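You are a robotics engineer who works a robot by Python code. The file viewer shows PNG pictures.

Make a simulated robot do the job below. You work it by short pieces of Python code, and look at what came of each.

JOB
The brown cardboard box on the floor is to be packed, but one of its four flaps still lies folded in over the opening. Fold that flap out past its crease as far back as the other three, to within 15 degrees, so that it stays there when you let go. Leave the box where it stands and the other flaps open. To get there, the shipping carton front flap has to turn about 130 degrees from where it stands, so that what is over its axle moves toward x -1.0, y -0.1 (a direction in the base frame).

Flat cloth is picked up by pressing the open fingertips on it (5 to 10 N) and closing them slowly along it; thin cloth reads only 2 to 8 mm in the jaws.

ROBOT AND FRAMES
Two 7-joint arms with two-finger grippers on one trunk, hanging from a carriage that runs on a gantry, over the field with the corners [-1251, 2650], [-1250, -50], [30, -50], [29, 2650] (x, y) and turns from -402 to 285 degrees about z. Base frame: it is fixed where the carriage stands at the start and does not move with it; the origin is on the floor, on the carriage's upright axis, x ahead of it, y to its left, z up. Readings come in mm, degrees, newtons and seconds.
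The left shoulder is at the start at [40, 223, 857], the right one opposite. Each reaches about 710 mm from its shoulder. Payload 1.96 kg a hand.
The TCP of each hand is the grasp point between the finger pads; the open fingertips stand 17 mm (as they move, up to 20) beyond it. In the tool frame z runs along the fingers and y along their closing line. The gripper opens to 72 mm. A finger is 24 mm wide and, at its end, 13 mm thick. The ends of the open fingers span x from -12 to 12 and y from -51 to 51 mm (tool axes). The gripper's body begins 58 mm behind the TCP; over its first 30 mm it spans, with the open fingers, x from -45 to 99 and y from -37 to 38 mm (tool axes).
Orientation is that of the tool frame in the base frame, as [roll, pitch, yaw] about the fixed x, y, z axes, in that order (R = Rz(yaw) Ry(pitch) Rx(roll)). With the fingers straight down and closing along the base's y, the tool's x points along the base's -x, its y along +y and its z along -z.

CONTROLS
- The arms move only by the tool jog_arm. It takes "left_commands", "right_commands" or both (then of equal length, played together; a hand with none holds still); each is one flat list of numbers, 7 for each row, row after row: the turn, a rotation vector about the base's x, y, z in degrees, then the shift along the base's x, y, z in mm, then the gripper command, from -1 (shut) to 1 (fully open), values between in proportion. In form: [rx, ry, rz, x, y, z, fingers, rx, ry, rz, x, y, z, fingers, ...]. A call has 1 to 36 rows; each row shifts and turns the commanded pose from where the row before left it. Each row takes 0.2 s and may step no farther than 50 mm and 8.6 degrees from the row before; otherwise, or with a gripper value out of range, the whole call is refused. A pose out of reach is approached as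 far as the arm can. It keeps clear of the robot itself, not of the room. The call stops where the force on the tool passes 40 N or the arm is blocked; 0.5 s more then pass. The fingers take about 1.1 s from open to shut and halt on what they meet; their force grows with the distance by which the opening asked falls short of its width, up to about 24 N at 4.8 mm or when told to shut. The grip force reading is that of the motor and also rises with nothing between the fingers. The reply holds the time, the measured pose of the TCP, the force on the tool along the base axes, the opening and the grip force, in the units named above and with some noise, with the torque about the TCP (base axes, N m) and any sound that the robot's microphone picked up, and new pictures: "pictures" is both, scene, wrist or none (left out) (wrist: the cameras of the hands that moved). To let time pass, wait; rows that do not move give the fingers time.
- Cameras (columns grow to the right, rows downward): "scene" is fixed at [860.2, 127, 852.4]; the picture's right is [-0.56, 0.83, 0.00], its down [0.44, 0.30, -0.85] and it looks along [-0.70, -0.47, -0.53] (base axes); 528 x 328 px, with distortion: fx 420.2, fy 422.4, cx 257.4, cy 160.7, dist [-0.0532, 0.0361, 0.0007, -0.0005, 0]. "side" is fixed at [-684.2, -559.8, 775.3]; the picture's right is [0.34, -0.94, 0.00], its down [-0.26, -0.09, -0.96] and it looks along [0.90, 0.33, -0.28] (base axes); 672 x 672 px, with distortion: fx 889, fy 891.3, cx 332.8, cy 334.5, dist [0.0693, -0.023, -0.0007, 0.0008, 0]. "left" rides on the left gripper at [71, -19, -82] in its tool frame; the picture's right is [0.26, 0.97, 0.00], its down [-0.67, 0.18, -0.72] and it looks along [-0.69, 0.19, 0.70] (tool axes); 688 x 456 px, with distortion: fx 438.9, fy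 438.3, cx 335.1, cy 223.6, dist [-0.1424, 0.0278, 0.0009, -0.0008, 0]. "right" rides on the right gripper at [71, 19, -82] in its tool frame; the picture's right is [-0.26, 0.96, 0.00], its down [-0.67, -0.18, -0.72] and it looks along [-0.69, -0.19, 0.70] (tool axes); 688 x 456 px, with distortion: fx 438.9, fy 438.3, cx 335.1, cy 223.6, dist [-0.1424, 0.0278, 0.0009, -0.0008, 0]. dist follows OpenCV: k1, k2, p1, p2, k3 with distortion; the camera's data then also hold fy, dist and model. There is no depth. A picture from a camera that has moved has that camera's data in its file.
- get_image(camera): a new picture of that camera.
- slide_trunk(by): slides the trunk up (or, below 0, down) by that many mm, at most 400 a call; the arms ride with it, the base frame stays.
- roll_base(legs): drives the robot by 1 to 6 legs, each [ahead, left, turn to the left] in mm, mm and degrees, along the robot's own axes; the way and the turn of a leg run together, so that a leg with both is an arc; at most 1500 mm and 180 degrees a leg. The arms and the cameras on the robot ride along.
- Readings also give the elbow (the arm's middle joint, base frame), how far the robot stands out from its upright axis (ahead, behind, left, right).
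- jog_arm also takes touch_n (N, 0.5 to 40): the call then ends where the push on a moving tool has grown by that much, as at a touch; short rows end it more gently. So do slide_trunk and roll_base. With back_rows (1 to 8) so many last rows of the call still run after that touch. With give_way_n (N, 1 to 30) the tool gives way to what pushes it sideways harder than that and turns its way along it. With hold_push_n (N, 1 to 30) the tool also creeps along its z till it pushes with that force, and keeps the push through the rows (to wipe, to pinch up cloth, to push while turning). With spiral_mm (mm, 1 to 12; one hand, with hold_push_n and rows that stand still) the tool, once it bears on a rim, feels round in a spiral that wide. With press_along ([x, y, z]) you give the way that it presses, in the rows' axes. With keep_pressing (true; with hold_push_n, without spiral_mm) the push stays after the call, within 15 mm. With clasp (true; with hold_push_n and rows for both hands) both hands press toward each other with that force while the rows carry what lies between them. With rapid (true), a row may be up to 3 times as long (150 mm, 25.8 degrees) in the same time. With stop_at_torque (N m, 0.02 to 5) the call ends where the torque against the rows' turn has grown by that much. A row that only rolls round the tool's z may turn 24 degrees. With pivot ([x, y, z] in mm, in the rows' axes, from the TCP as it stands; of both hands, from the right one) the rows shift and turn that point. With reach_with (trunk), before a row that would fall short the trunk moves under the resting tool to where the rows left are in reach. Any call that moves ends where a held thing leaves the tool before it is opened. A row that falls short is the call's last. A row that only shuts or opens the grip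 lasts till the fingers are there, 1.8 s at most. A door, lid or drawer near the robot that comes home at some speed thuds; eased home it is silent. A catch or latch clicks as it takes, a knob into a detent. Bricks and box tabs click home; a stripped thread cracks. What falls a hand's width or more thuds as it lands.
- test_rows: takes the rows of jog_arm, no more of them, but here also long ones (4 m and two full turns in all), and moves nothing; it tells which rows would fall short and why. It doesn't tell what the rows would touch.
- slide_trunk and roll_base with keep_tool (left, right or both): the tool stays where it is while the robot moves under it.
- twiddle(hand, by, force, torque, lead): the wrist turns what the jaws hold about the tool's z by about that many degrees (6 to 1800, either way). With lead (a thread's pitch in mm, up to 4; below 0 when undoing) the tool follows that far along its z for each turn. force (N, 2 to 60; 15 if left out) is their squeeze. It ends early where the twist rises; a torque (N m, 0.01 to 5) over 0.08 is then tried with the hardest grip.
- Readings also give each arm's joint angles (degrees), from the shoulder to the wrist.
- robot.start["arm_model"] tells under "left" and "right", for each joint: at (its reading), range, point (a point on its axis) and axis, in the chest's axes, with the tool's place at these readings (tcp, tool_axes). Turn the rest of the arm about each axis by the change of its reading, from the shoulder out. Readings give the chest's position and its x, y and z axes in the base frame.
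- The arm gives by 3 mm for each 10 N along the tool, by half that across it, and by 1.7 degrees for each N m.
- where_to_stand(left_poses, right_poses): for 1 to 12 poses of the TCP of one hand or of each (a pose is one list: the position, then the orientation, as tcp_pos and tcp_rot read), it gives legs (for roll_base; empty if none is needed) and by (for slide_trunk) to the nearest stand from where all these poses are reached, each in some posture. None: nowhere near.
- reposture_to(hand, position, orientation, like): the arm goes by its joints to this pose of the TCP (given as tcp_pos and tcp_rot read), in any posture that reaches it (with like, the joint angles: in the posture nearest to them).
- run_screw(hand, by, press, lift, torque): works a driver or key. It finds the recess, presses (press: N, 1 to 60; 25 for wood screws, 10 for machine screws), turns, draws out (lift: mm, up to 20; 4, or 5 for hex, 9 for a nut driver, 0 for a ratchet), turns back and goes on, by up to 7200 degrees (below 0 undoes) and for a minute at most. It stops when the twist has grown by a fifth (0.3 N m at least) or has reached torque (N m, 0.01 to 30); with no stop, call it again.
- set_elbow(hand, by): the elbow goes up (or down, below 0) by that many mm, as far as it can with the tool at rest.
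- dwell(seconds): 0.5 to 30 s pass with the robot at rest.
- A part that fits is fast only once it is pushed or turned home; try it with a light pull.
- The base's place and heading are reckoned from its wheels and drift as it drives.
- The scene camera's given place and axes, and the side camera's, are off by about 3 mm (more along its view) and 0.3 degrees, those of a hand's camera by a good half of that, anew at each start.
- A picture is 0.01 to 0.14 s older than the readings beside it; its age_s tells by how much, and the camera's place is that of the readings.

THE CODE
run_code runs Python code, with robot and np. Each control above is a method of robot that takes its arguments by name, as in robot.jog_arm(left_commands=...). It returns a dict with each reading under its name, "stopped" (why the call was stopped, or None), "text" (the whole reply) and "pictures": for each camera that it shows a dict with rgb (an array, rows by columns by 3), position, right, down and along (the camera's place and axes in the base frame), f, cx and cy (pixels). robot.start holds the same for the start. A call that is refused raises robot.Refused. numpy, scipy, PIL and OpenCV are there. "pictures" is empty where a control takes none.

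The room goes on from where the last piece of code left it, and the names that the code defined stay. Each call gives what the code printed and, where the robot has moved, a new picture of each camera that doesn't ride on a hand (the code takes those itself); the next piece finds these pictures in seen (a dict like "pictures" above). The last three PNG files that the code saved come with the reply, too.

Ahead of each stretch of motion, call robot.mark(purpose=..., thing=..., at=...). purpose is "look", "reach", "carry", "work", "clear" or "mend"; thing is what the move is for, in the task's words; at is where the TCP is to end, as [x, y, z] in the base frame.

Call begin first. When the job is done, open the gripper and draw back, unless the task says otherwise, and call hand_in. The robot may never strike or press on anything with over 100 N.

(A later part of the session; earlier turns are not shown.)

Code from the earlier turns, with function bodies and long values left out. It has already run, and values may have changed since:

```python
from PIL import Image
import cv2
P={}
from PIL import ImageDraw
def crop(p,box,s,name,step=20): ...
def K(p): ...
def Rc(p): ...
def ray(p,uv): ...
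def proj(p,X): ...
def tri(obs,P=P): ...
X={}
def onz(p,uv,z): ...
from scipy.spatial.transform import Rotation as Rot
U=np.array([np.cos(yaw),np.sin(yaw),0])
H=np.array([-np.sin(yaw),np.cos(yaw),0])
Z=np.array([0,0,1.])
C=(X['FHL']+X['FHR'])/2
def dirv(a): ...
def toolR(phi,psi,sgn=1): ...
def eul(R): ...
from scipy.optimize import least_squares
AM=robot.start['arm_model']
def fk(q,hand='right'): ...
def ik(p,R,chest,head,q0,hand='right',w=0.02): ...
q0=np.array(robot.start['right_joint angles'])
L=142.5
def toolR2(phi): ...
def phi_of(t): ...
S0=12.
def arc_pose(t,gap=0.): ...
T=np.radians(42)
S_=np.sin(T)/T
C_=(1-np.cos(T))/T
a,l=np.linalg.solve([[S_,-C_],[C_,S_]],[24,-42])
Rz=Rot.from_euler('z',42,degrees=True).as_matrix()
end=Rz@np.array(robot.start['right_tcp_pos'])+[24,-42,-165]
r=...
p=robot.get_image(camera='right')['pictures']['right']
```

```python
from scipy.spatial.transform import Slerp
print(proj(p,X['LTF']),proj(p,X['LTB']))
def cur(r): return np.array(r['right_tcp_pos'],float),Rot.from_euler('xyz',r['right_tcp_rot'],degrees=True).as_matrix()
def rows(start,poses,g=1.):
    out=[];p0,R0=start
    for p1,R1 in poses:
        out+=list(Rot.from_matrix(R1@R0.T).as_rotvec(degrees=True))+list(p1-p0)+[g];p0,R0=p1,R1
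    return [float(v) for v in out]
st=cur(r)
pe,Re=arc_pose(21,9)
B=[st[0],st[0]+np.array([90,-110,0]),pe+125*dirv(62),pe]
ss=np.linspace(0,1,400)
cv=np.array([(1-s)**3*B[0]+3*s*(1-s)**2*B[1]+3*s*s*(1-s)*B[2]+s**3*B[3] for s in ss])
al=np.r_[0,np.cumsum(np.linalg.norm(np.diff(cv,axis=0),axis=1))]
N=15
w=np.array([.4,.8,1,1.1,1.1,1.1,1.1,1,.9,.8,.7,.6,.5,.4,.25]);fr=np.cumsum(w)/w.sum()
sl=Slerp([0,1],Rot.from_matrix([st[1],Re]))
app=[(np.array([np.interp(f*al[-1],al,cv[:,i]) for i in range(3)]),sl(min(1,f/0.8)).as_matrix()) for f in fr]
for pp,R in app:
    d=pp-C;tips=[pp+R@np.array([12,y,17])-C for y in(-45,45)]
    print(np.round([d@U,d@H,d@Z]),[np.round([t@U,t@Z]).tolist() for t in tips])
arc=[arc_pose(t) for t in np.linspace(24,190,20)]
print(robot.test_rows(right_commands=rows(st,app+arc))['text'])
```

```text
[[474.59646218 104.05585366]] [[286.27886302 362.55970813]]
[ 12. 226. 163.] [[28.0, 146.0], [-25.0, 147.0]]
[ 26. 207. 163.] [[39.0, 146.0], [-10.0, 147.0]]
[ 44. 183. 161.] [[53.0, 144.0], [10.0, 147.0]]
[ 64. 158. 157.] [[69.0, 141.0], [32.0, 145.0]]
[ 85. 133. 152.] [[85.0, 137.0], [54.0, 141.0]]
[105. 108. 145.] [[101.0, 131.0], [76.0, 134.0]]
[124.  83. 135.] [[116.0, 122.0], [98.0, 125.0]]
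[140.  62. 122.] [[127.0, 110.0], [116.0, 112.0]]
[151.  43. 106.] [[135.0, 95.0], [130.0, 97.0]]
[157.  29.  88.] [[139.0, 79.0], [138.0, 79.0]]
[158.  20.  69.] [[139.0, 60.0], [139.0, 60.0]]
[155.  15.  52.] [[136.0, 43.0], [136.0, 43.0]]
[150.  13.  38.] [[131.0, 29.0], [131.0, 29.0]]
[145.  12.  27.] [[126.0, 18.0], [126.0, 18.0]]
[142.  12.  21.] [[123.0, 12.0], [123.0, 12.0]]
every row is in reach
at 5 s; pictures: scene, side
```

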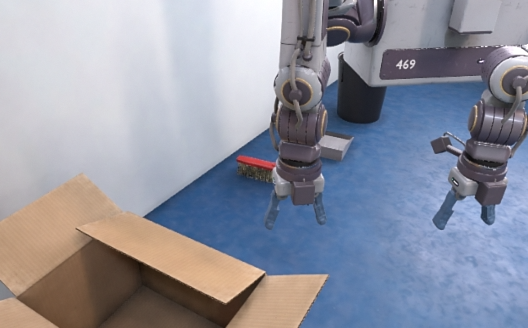

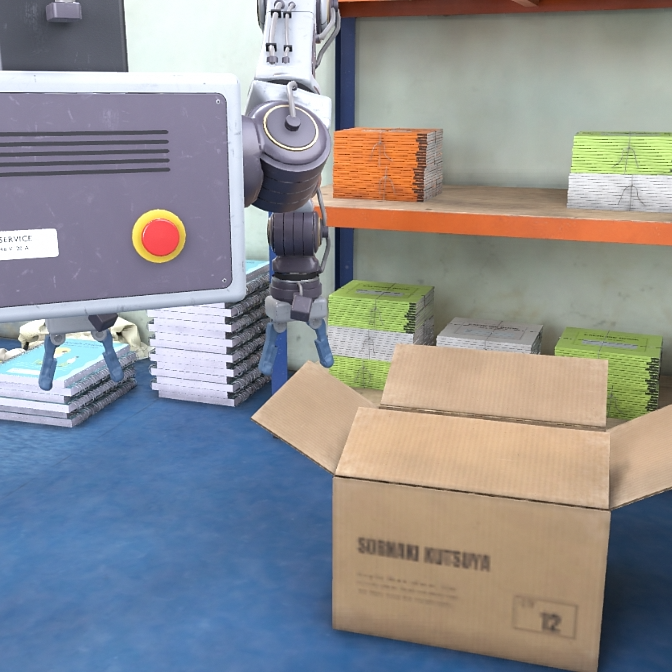

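```python
pe,Re=arc_pose(21,8)
B=[st[0],st[0]+np.array([90,-110,0]),pe+135*dirv(51),pe]
cv=np.array([(1-s)**3*B[0]+3*s*(1-s)**2*B[1]+3*s*s*(1-s)*B[2]+s**3*B[3] for s in ss])
al=np.r_[0,np.cumsum(np.linalg.norm(np.diff(cv,axis=0),axis=1))]
app=[(np.array([np.interp(f*al[-1],al,cv[:,i]) for i in range(3)]),sl(min(1,f/0.8)).as_matrix()) for f in fr]
print([np.round([(pp+R@np.array([12,45,17])-C)@U,(pp+R@np.array([12,45,17])-C)@Z]).tolist() for pp,R in app[8:]])
tt=robot.test_rows(right_commands=rows(st,app+arc))['text'];print(tt)
if 'every row' in tt:
    robot.mark(purpose='reach',thing='the flap folded in over the opening of the cardboard box',at=[float(v) for v in pe.round(0)])
    r=robot.jog_arm(right_commands=rows(st,app),pictures='wrist');print(r['text'])
    cmd=app[-1]
    p=r['pictures']['right'];im=Image.fromarray(p['rgb']);d=ImageDraw.Draw(im)
    for s in np.linspace(-60,80,8):
        u,v=proj(p,C+s*H+L*dirv(21))[0];d.ellipse([u-2,v-2,u+2,v+2],fill='red')
    im.save('r.png');print(pe)
```

```text
[[141.0, 95.0], [148.0, 77.0], [147.0, 58.0], [141.0, 42.0], [134.0, 28.0], [127.0, 18.0], [122.0, 12.0]]
every row is in reach
time: 8.9
left_tcp_pos: [226.9, 109.8, 409.4]
left_tcp_rot: [180.0, 0.0, -138.0]
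left_ft_force: [-0.3, -0.2, -0.4]
left_torque: [-0.01, -0.02, 0.0]
left_grip_width: 72.1
left_finger_force: 0.2
left_joint angles: [102.7, -7.9, 68.5, 107.5, 64.2, -5.3, 24.1]
left_elbow: [133.4, 270.9, 738.3]
right_tcp_pos: [534.7, -335.6, 266.6]
right_tcp_rot: [179.8, -30.0, -176.0]
right_ft_force: [0.9, -0.4, -0.4]
right_torque: [0.01, -0.01, 0.01]
right_grip_width: 72.0
right_finger_force: 0.1
right_joint angles: [65.6, 55.6, 8.1, 36.6, -5.8, -68.1, -15.4]
right_elbow: [438.9, -253.8, 604.0]
right joints allow a turn about the tool's z of: [220.0, -180.0]
trunk travel left (down, up): [-15.0, 825.0]
robot x, y, heading: [22.4, -40.3, 42.1]
stands out: [356.0, 94.0, 280.0, 671.0]
chest position: [23.6, -42.0, 692.1]
chest axes: [[0.743, 0.6693, 0.0], [-0.6693, 0.743, 0.0], [0.0, 0.0, 1.0]]
[ 534.8302061  -337.48705729  265.87291823]
at 9 s; pictures: scene, side, r.png
```

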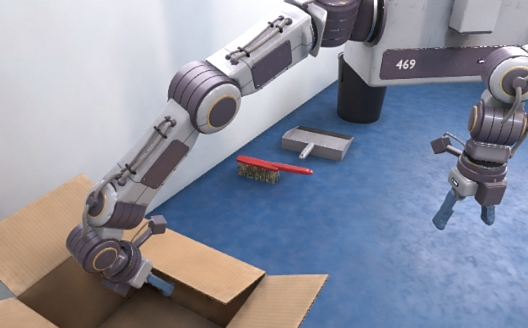

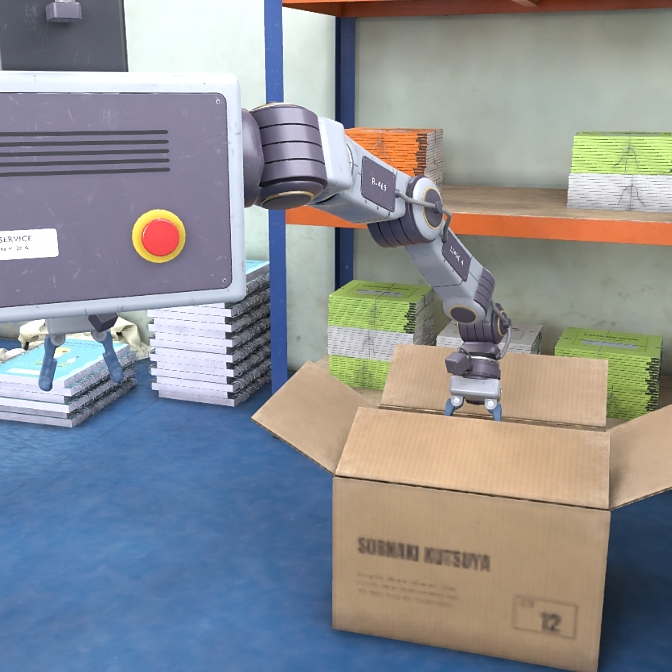

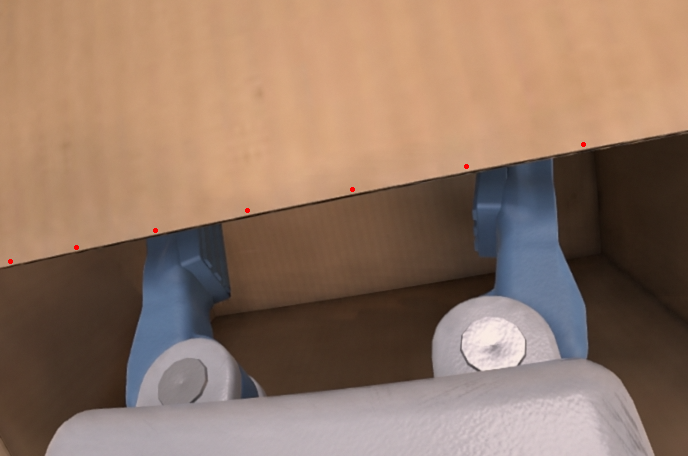

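```python
robot.mark(purpose='work',thing='the folded-in flap of the cardboard box',at=[float(v) for v in arc_pose(65)[0].round(0)])
poses=[arc_pose(22,3)]+[arc_pose(t) for t in (24,28,33,38,44,50,56,61,65)]
r=robot.jog_arm(right_commands=rows(cmd,poses),pictures='wrist');cmd=poses[-1]
def brief(r): print({k:r[k] for k in ('stopped','time','right_tcp_pos','right_tcp_rot','right_ft_force','right_torque','right_joint angles')}); print([l for l in r['text'].split('\n') if 'sound' in l or 'heard' in l or 'short' in l])
brief(r);print(cmd[0])
Image.fromarray(r['pictures']['right']['rgb']).save('r.png')
def shift(cam,box):
    g=robot.get_image(camera=cam);im=g['pictures'][cam]['rgb']
    a=cv2.cvtColor(P[cam]['rgb'],cv2.COLOR_RGB2GRAY)[box[1]:box[3],box[0]:box[2]]
    x0,y0=max(0,box[0]-25),max(0,box[1]-25)
    b=cv2.cvtColor(im,cv2.COLOR_RGB2GRAY)[y0:box[3]+25,x0:box[2]+25]
    m=cv2.matchTemplate(b,a,cv2.TM_CCOEFF_NORMED);_,v,_,l=cv2.minMaxLoc(m)
    return l[0]+x0-box[0],l[1]+y0-box[1],round(v,2)
def boxcheck(): print('box px shift',shift('scene',(305,262,340,295)),shift('scene',(60,163,100,190)),shift('side',(505,588,590,645)),shift('side',(243,400,280,435)))
boxcheck()
print(robot.get_image(camera='scene').keys())
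```

```text
{'stopped': None, 'time': 11.3, 'right_tcp_pos': [461.3, -343.4, 352.1], 'right_tcp_rot': [179.7, -18.4, -175.9], 'right_ft_force': [0.4, 0.5, -0.1], 'right_torque': [-0.02, -0.02, -0.01], 'right_joint angles': [128.7, 51.8, -45.5, 97.6, -4.8, -32.4, -25.5]}
[]
[ 461.97337952 -342.64559728  353.32956121]
box px shift (0, 0, 0.99) (-6, 3, 0.89) (0, 0, 0.99) (0, 0, 0.99)
dict_keys(['stopped', 'text', 'taken', 'pictures'])
at 11 s; pictures: scene, side, r.png
```

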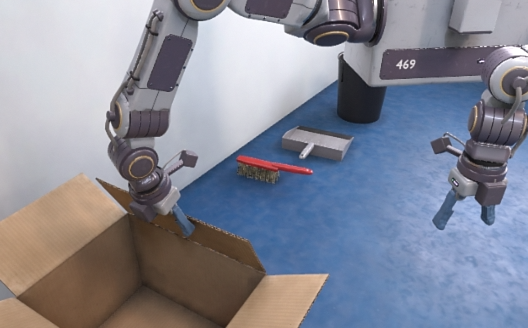

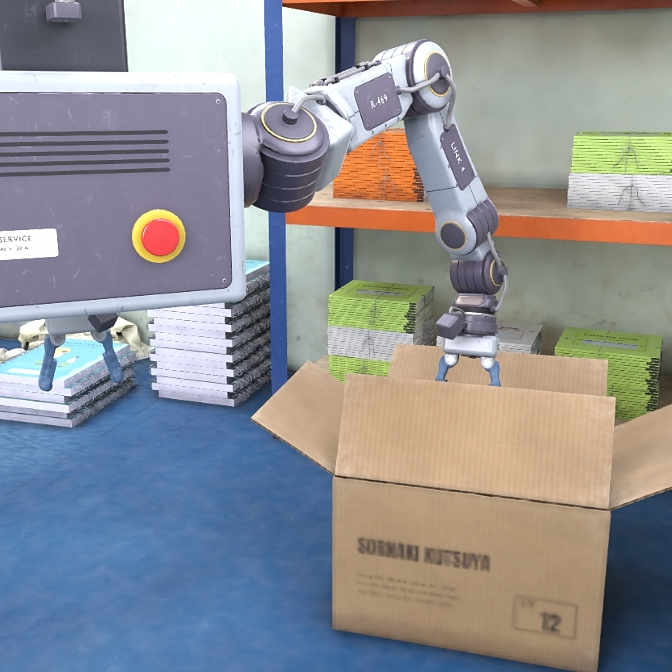

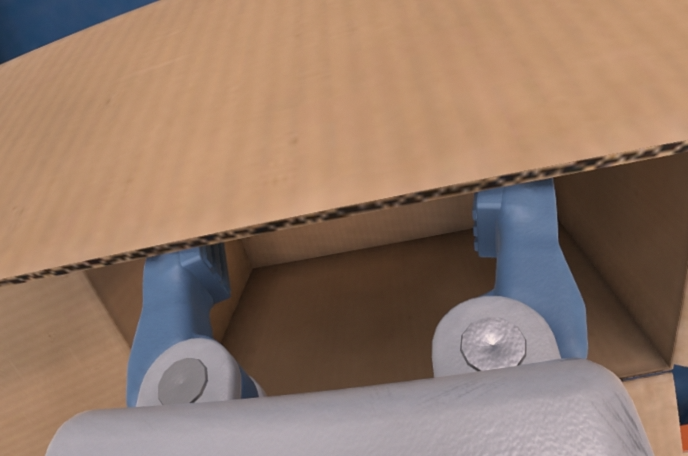

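```python
robot.mark(purpose='work',thing='the folded-in flap of the cardboard box',at=[float(v) for v in arc_pose(104)[0].round(0)])
poses=[arc_pose(t) for t in (69,75,81,87,93,99,104)]
r=robot.jog_arm(right_commands=rows(cmd,poses),pictures='wrist');cmd=poses[-1]
brief(r);print(cmd[0]);boxcheck()
Image.fromarray(r['pictures']['right']['rgb']).save('r.png')
for t in (95,100,105,110): print(t,proj(P['scene'],[C+s*H+L*dirv(t) for s in (181,-179)]).round(0).tolist(),proj(P['side'],[C+s*H+L*dirv(t) for s in (181,-179)]).round(0).tolist())
```

```text
{'stopped': None, 'time': 13.2, 'right_tcp_pos': [378.1, -349.4, 370.7], 'right_tcp_rot': [179.9, -8.6, -175.8], 'right_ft_force': [0.3, -0.5, 0.2], 'right_torque': [0.01, 0.01, -0.02], 'right_joint angles': [140.2, 48.7, -66.0, 123.4, -15.6, -6.4, -35.9]}
[]
[ 379.05518379 -348.51652041  371.08198799]
box px shift (0, 0, 0.99) (0, 0, 0.92) (0, 0, 0.99) (0, 0, 0.99)
95 [[269.0, 210.0], [120.0, 156.0]] [[332.0, 380.0], [617.0, 406.0]]
100 [[272.0, 207.0], [125.0, 154.0]] [[330.0, 384.0], [617.0, 411.0]]
105 [[275.0, 205.0], [129.0, 153.0]] [[327.0, 389.0], [617.0, 417.0]]
110 [[278.0, 203.0], [133.0, 152.0]] [[325.0, 395.0], [617.0, 423.0]]
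at 13 s; pictures: scene, side, r.png
```

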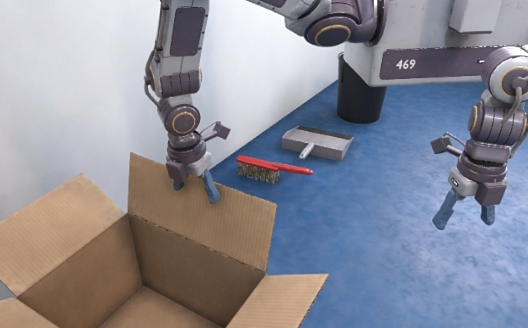

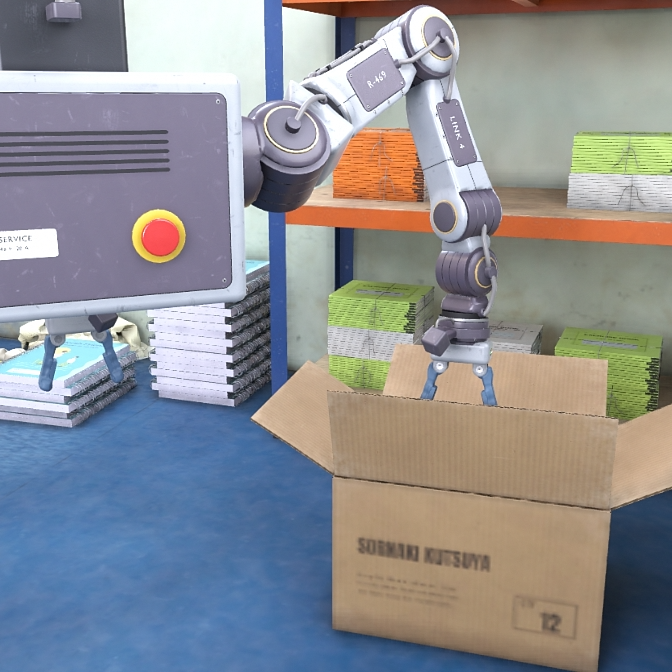

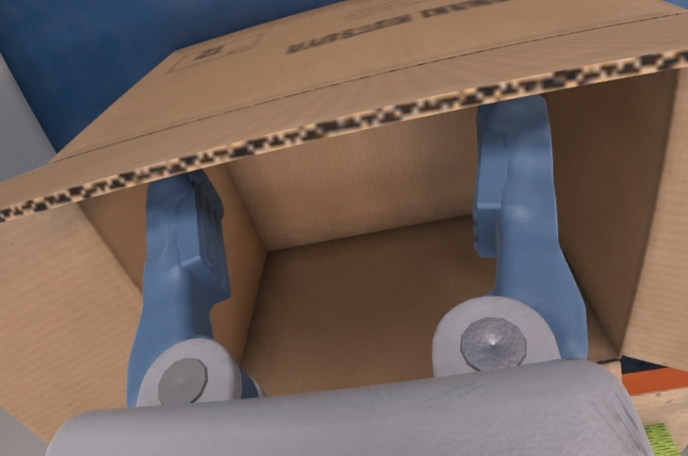

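```python
robot.mark(purpose='work',thing='the folded-in flap of the cardboard box',at=[float(v) for v in arc_pose(142)[0].round(0)])
poses=[arc_pose(t) for t in (108,114,120,126,132,138,142)]
r=robot.jog_arm(right_commands=rows(cmd,poses),pictures='wrist');cmd=poses[-1]
brief(r);print(cmd[0]);boxcheck()
Image.fromarray(r['pictures']['right']['rgb']).save('r.png')
for t in (135,140,145,150,155,160): print(t,proj(P['scene'],[C+s*H+L*dirv(t) for s in (181,-179)]).round(0).tolist(),proj(P['side'],[C+s*H+L*dirv(t) for s in (181,-179)]).round(0).tolist())
```

```text
{'stopped': None, 'time': 15.1, 'right_tcp_pos': [306.6, -354.4, 334.7], 'right_tcp_rot': [180.0, 1.2, -175.9], 'right_ft_force': [-0.3, 0.0, -0.5], 'right_torque': [0.01, -0.02, 0.01], 'right_joint angles': [140.4, 65.7, -78.3, 130.7, -31.3, 17.6, -56.7]}
[]
[ 307.06120478 -353.61396752  335.69144089]
box px shift (0, 0, 0.99) (19, -17, 0.92) (0, 0, 0.99) (0, 0, 1.0)
135 [[290.0, 202.0], [151.0, 154.0]] [[313.0, 433.0], [616.0, 467.0]]
140 [[292.0, 203.0], [154.0, 156.0]] [[311.0, 443.0], [615.0, 478.0]]
145 [[293.0, 205.0], [157.0, 158.0]] [[310.0, 452.0], [615.0, 489.0]]
150 [[295.0, 208.0], [159.0, 160.0]] [[308.0, 462.0], [614.0, 500.0]]
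155 [[295.0, 210.0], [161.0, 163.0]] [[307.0, 473.0], [613.0, 511.0]]
160 [[296.0, 213.0], [163.0, 166.0]] [[306.0, 483.0], [613.0, 522.0]]
at 15 s; pictures: scene, side, r.png
```

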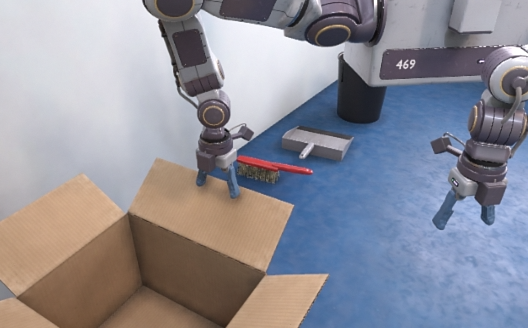

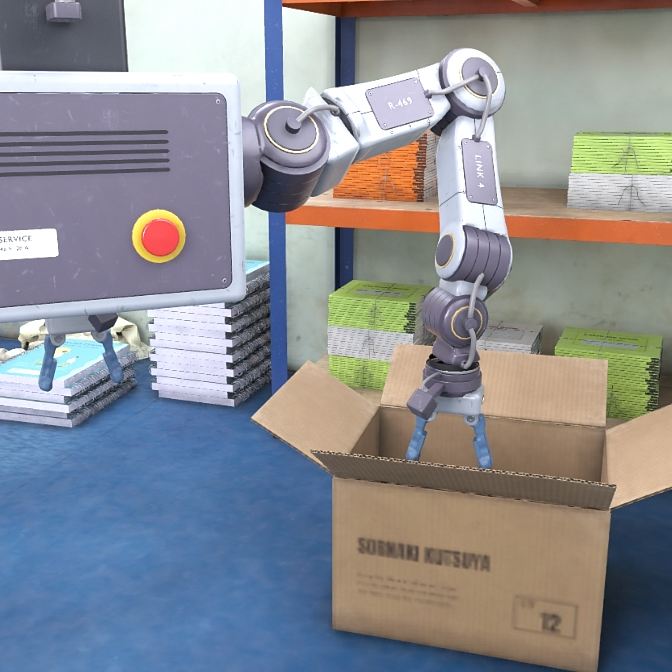

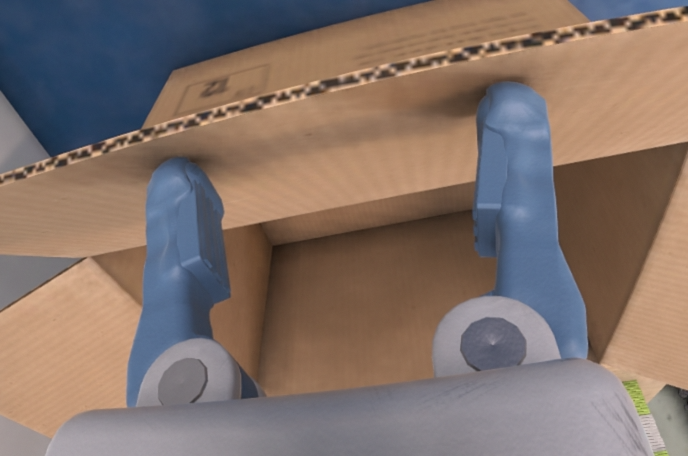

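```python
robot.mark(purpose='work',thing='the folded-in flap of the cardboard box',at=[float(v) for v in arc_pose(156)[0].round(0)])
poses=[arc_pose(t) for t in (146,150,154,156)]
rw=rows(cmd,poses)+[0,0,0,0,0,0,1]*4
r=robot.jog_arm(right_commands=rw,pictures='wrist');cmd=poses[-1]
print(r['text']);print(cmd[0]);boxcheck()
Image.fromarray(r['pictures']['right']['rgb']).save('r.png')
```

```text
time: 16.8
left_tcp_pos: [228.5, 109.4, 410.4]
left_tcp_rot: [180.0, 0.0, -138.0]
left_ft_force: [-0.1, -0.3, 0.4]
left_mean force: [-0.24, 0.03, -0.02]
left_torque: [0.04, -0.02, 0.03]
left_grip_width: 72.1
left_finger_force: 0.1
left_joint angles: [102.7, -7.9, 68.4, 107.5, 64.2, -5.2, 24.1]
left_elbow: [135.0, 270.4, 739.3]
right_tcp_pos: [287.6, -356.0, 313.1]
right_tcp_rot: [-180.0, 4.8, -175.8]
right_ft_force: [-0.9, 0.0, 7.2]
right_mean force: [-1.52, -0.37, 7.95]
right_torque: [0.0, 0.06, 0.0]
right_grip_width: 72.0
right_finger_force: 0.1
right_joint angles: [139.8, 75.5, -80.4, 128.1, -38.1, 23.5, -64.7]
right_elbow: [397.6, -355.4, 719.4]
right joints allow a turn about the tool's z of: [240.0, -110.0]
trunk travel left (down, up): [-15.0, 825.0]
robot x, y, heading: [22.4, -40.3, 42.1]
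stands out: [356.0, 94.0, 280.0, 542.0]
chest position: [23.4, -42.4, 692.1]
chest axes: [[0.743, 0.6693, -0.0003], [-0.6693, 0.743, -0.0001], [0.0001, 0.0003, 1.0]]
[ 288.61289886 -354.92017763  312.04638817]
box px shift (4, -8, 0.97) (24, -21, 0.9) (0, 2, 0.98) (-6, 5, 0.97)
at 17 s; pictures: scene, side, r.png
```

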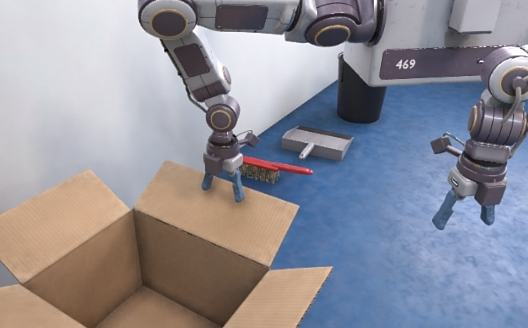

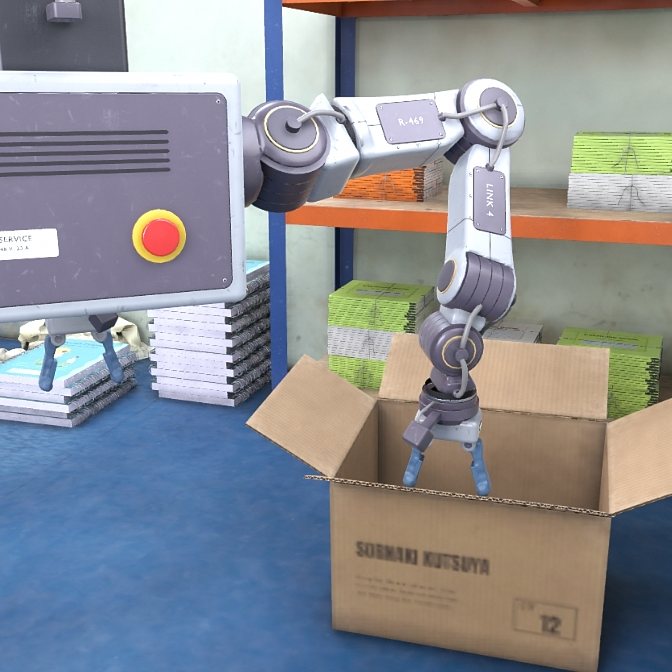

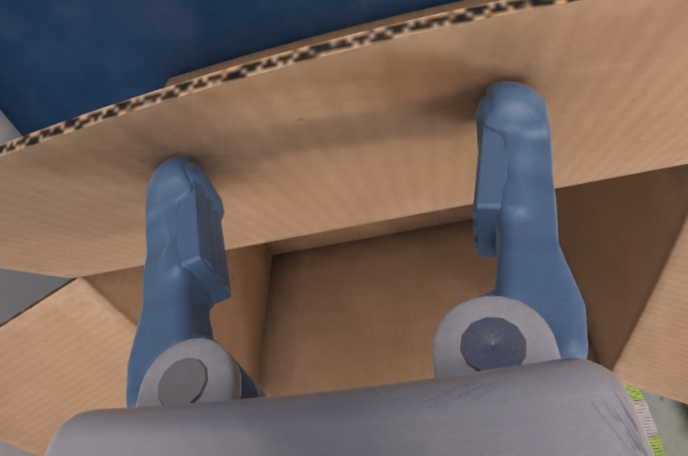

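```python
poses=[arc_pose(t) for t in (155,154,153,152,151,150,149,148,146.5)]
pl,Rl=poses[-1]
poses+=[(pl+np.array([dx,0,dz]),Rl) for dx,dz in ((2,7),(3,22),(2,46),(0,76),(-2,102),(-3,116))]
tt=robot.test_rows(right_commands=rows(cmd,poses))['text'];print(tt)
if 'every row' not in tt:
    poses=poses[:9]+[(pl+np.array([dx,dy,dz]),Rl) for dx,dy,dz in ((2,0,7),(3,-3,22),(3,-14,44),(3,-32,68),(3,-52,88),(3,-62,96))]
    tt=robot.test_rows(right_commands=rows(cmd,poses))['text'];print(tt)
robot.mark(purpose='clear',thing='the folded-out flap of the cardboard box',at=[float(v) for v in poses[-1][0].round(0)])
r=robot.jog_arm(right_commands=rows(cmd,poses),pictures='wrist');cmd=poses[-1]
print(r['text']);boxcheck()
Image.fromarray(r['pictures']['right']['rgb']).save('r.png')
P2={c:robot.get_image(camera=c)['pictures'][c] for c in ('scene','side')}
crop(P2['side'],(240,320,672,672),3,'a.png');crop(P2['scene'],(0,130,360,328),4,'b.png')
```

```text
right hand would fall short: row 14, 15 (row 14: joint 4 at its end (1 is at the shoulder); short by 7.0 mm and 0.0 degrees; the last pose is in reach with the trunk moved by 50.0 mm; with reach_with the robot looks for a place from which the rows are in reach)
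every row is in reach
time: 20.3
left_tcp_pos: [228.8, 109.8, 410.6]
left_tcp_rot: [180.0, 0.0, -138.0]
left_ft_force: [0.1, -0.2, 0.5]
left_torque: [0.01, 0.04, -0.04]
left_grip_width: 72.1
left_finger_force: 0.0
left_joint angles: [102.7, -7.8, 68.5, 107.5, 64.2, -5.3, 24.1]
left_elbow: [130.0, 273.3, 737.3]
right_tcp_pos: [304.0, -416.0, 423.9]
right_tcp_rot: [179.8, 2.6, -175.8]
right_ft_force: [0.3, -0.7, 0.8]
right_torque: [-0.01, -0.01, 0.0]
right_grip_width: 72.0
right_finger_force: 0.0
right_joint angles: [139.8, 56.2, -105.0, 129.7, -54.4, -1.5, -62.5]
right_elbow: [410.7, -305.4, 790.7]
right joints allow a turn about the tool's z of: [240.0, -110.0]
trunk travel left (down, up): [-15.0, 825.0]
robot x, y, heading: [22.4, -40.3, 42.1]
stands out: [356.0, 113.0, 280.0, 515.0]
chest position: [23.6, -42.0, 691.8]
chest axes: [[0.743, 0.6693, 0.0], [-0.6693, 0.743, 0.0], [0.0, 0.0, 1.0]]
box px shift (0, 0, 0.99) (-25, -8, 0.86) (0, 0, 0.98) (0, 0, 0.99)
at 20 s; pictures: scene, side, r.png, a.png, b.png
```

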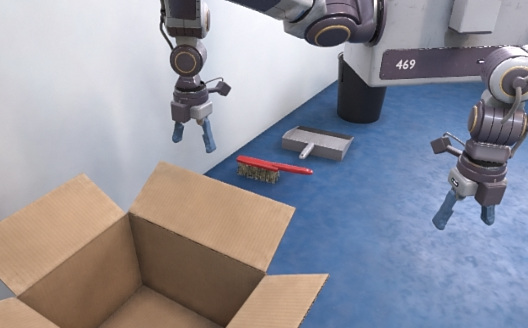

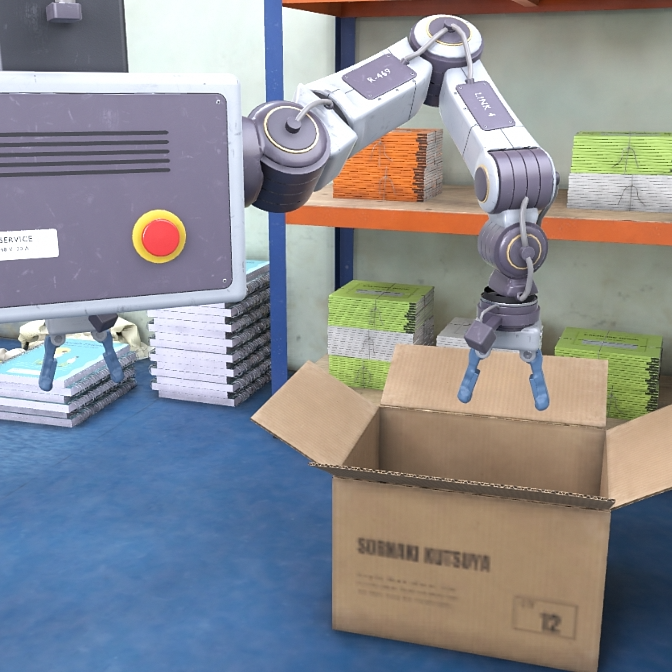

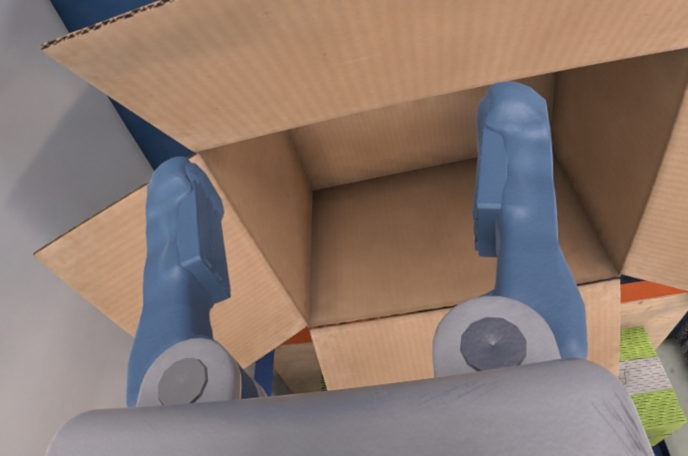

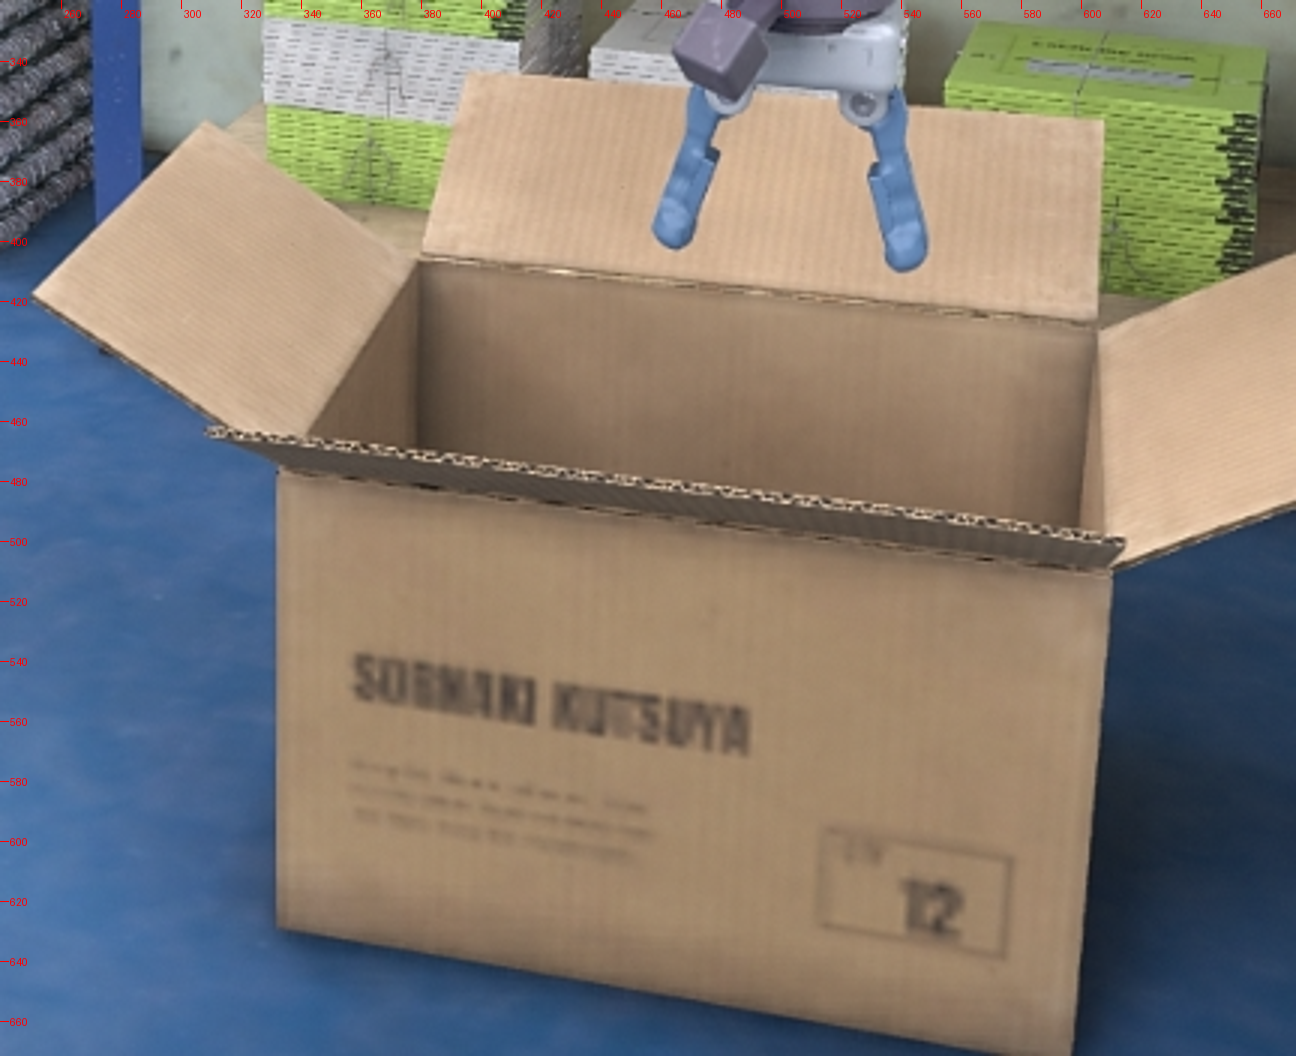

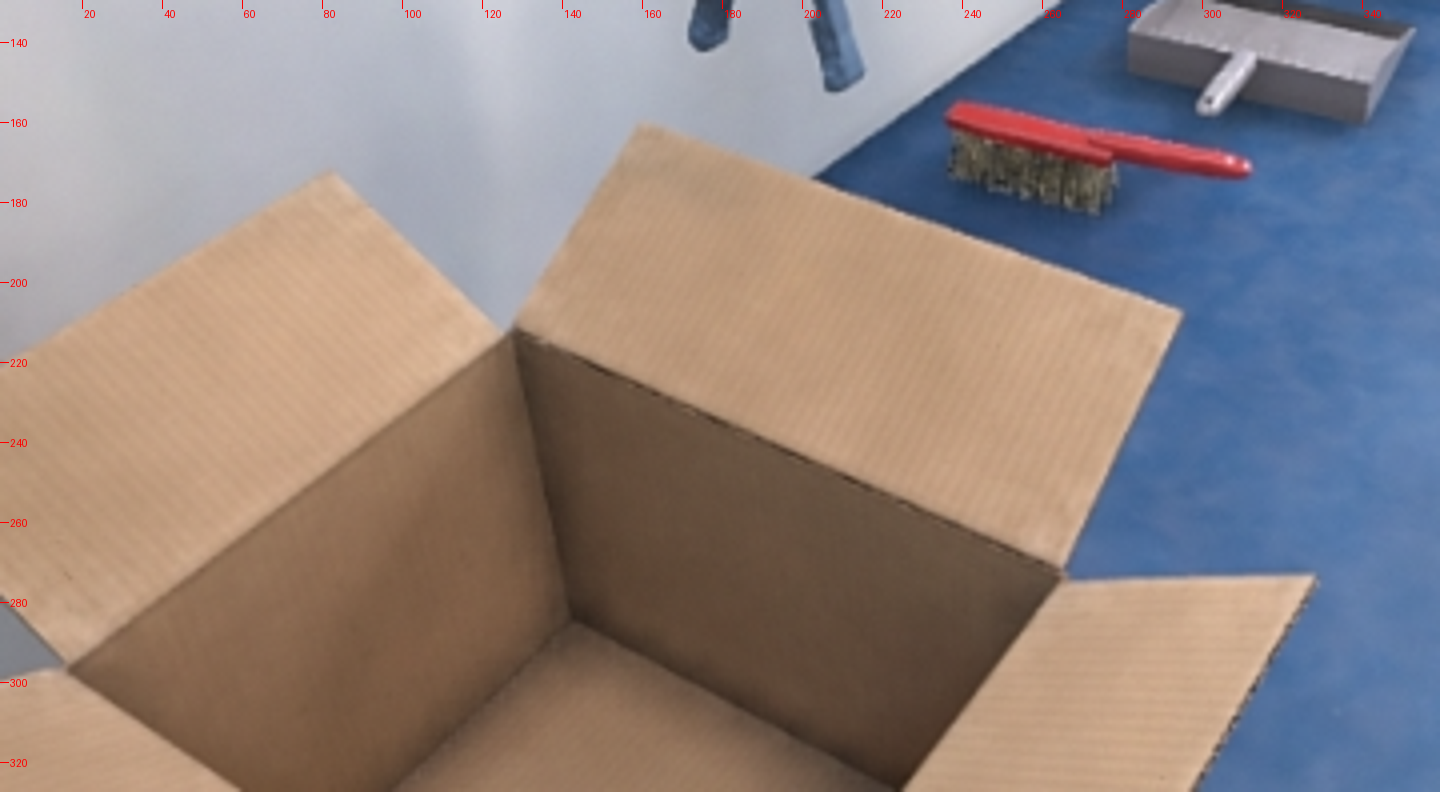

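```python
for o in (dict(side=(308.3,462.7),scene=(295.3,207.5)),dict(side=(614.5,499.5),scene=(159.5,160.2))):
    x,e=tri(o,P2);d=x-C;print(x.round(1),e,'angle',np.degrees(np.arctan2(d@Z,d@U)).round(1))
print('left flap corner moved',(tri(dict(side=(250.8,417.2),scene=(328.7,273.3)),P2)[0]-X['LTF']).round(1),'back corner moved',(tri(dict(side=(605.5,427.2),scene=(16.2,296.5)),P2)[0]-X['BHR']).round(1))
```

```text
[ 258.1 -187.3  316. ] {'side': [-0.7, 0.1], 'scene': [-0.4, -0.1]} angle 150.2
[ 283.8 -546.9  316.5] {'side': [-0.2, 0.2], 'scene': [-0.1, -0.1]} angle 150.0
left flap corner moved [-1.2 -0.3  0.2] back corner moved [-0.3  0.   0.2]
at 20 s; pictures: none, as the robot has not moved
```

Request:
hand_in()

```text
Handed in.
```

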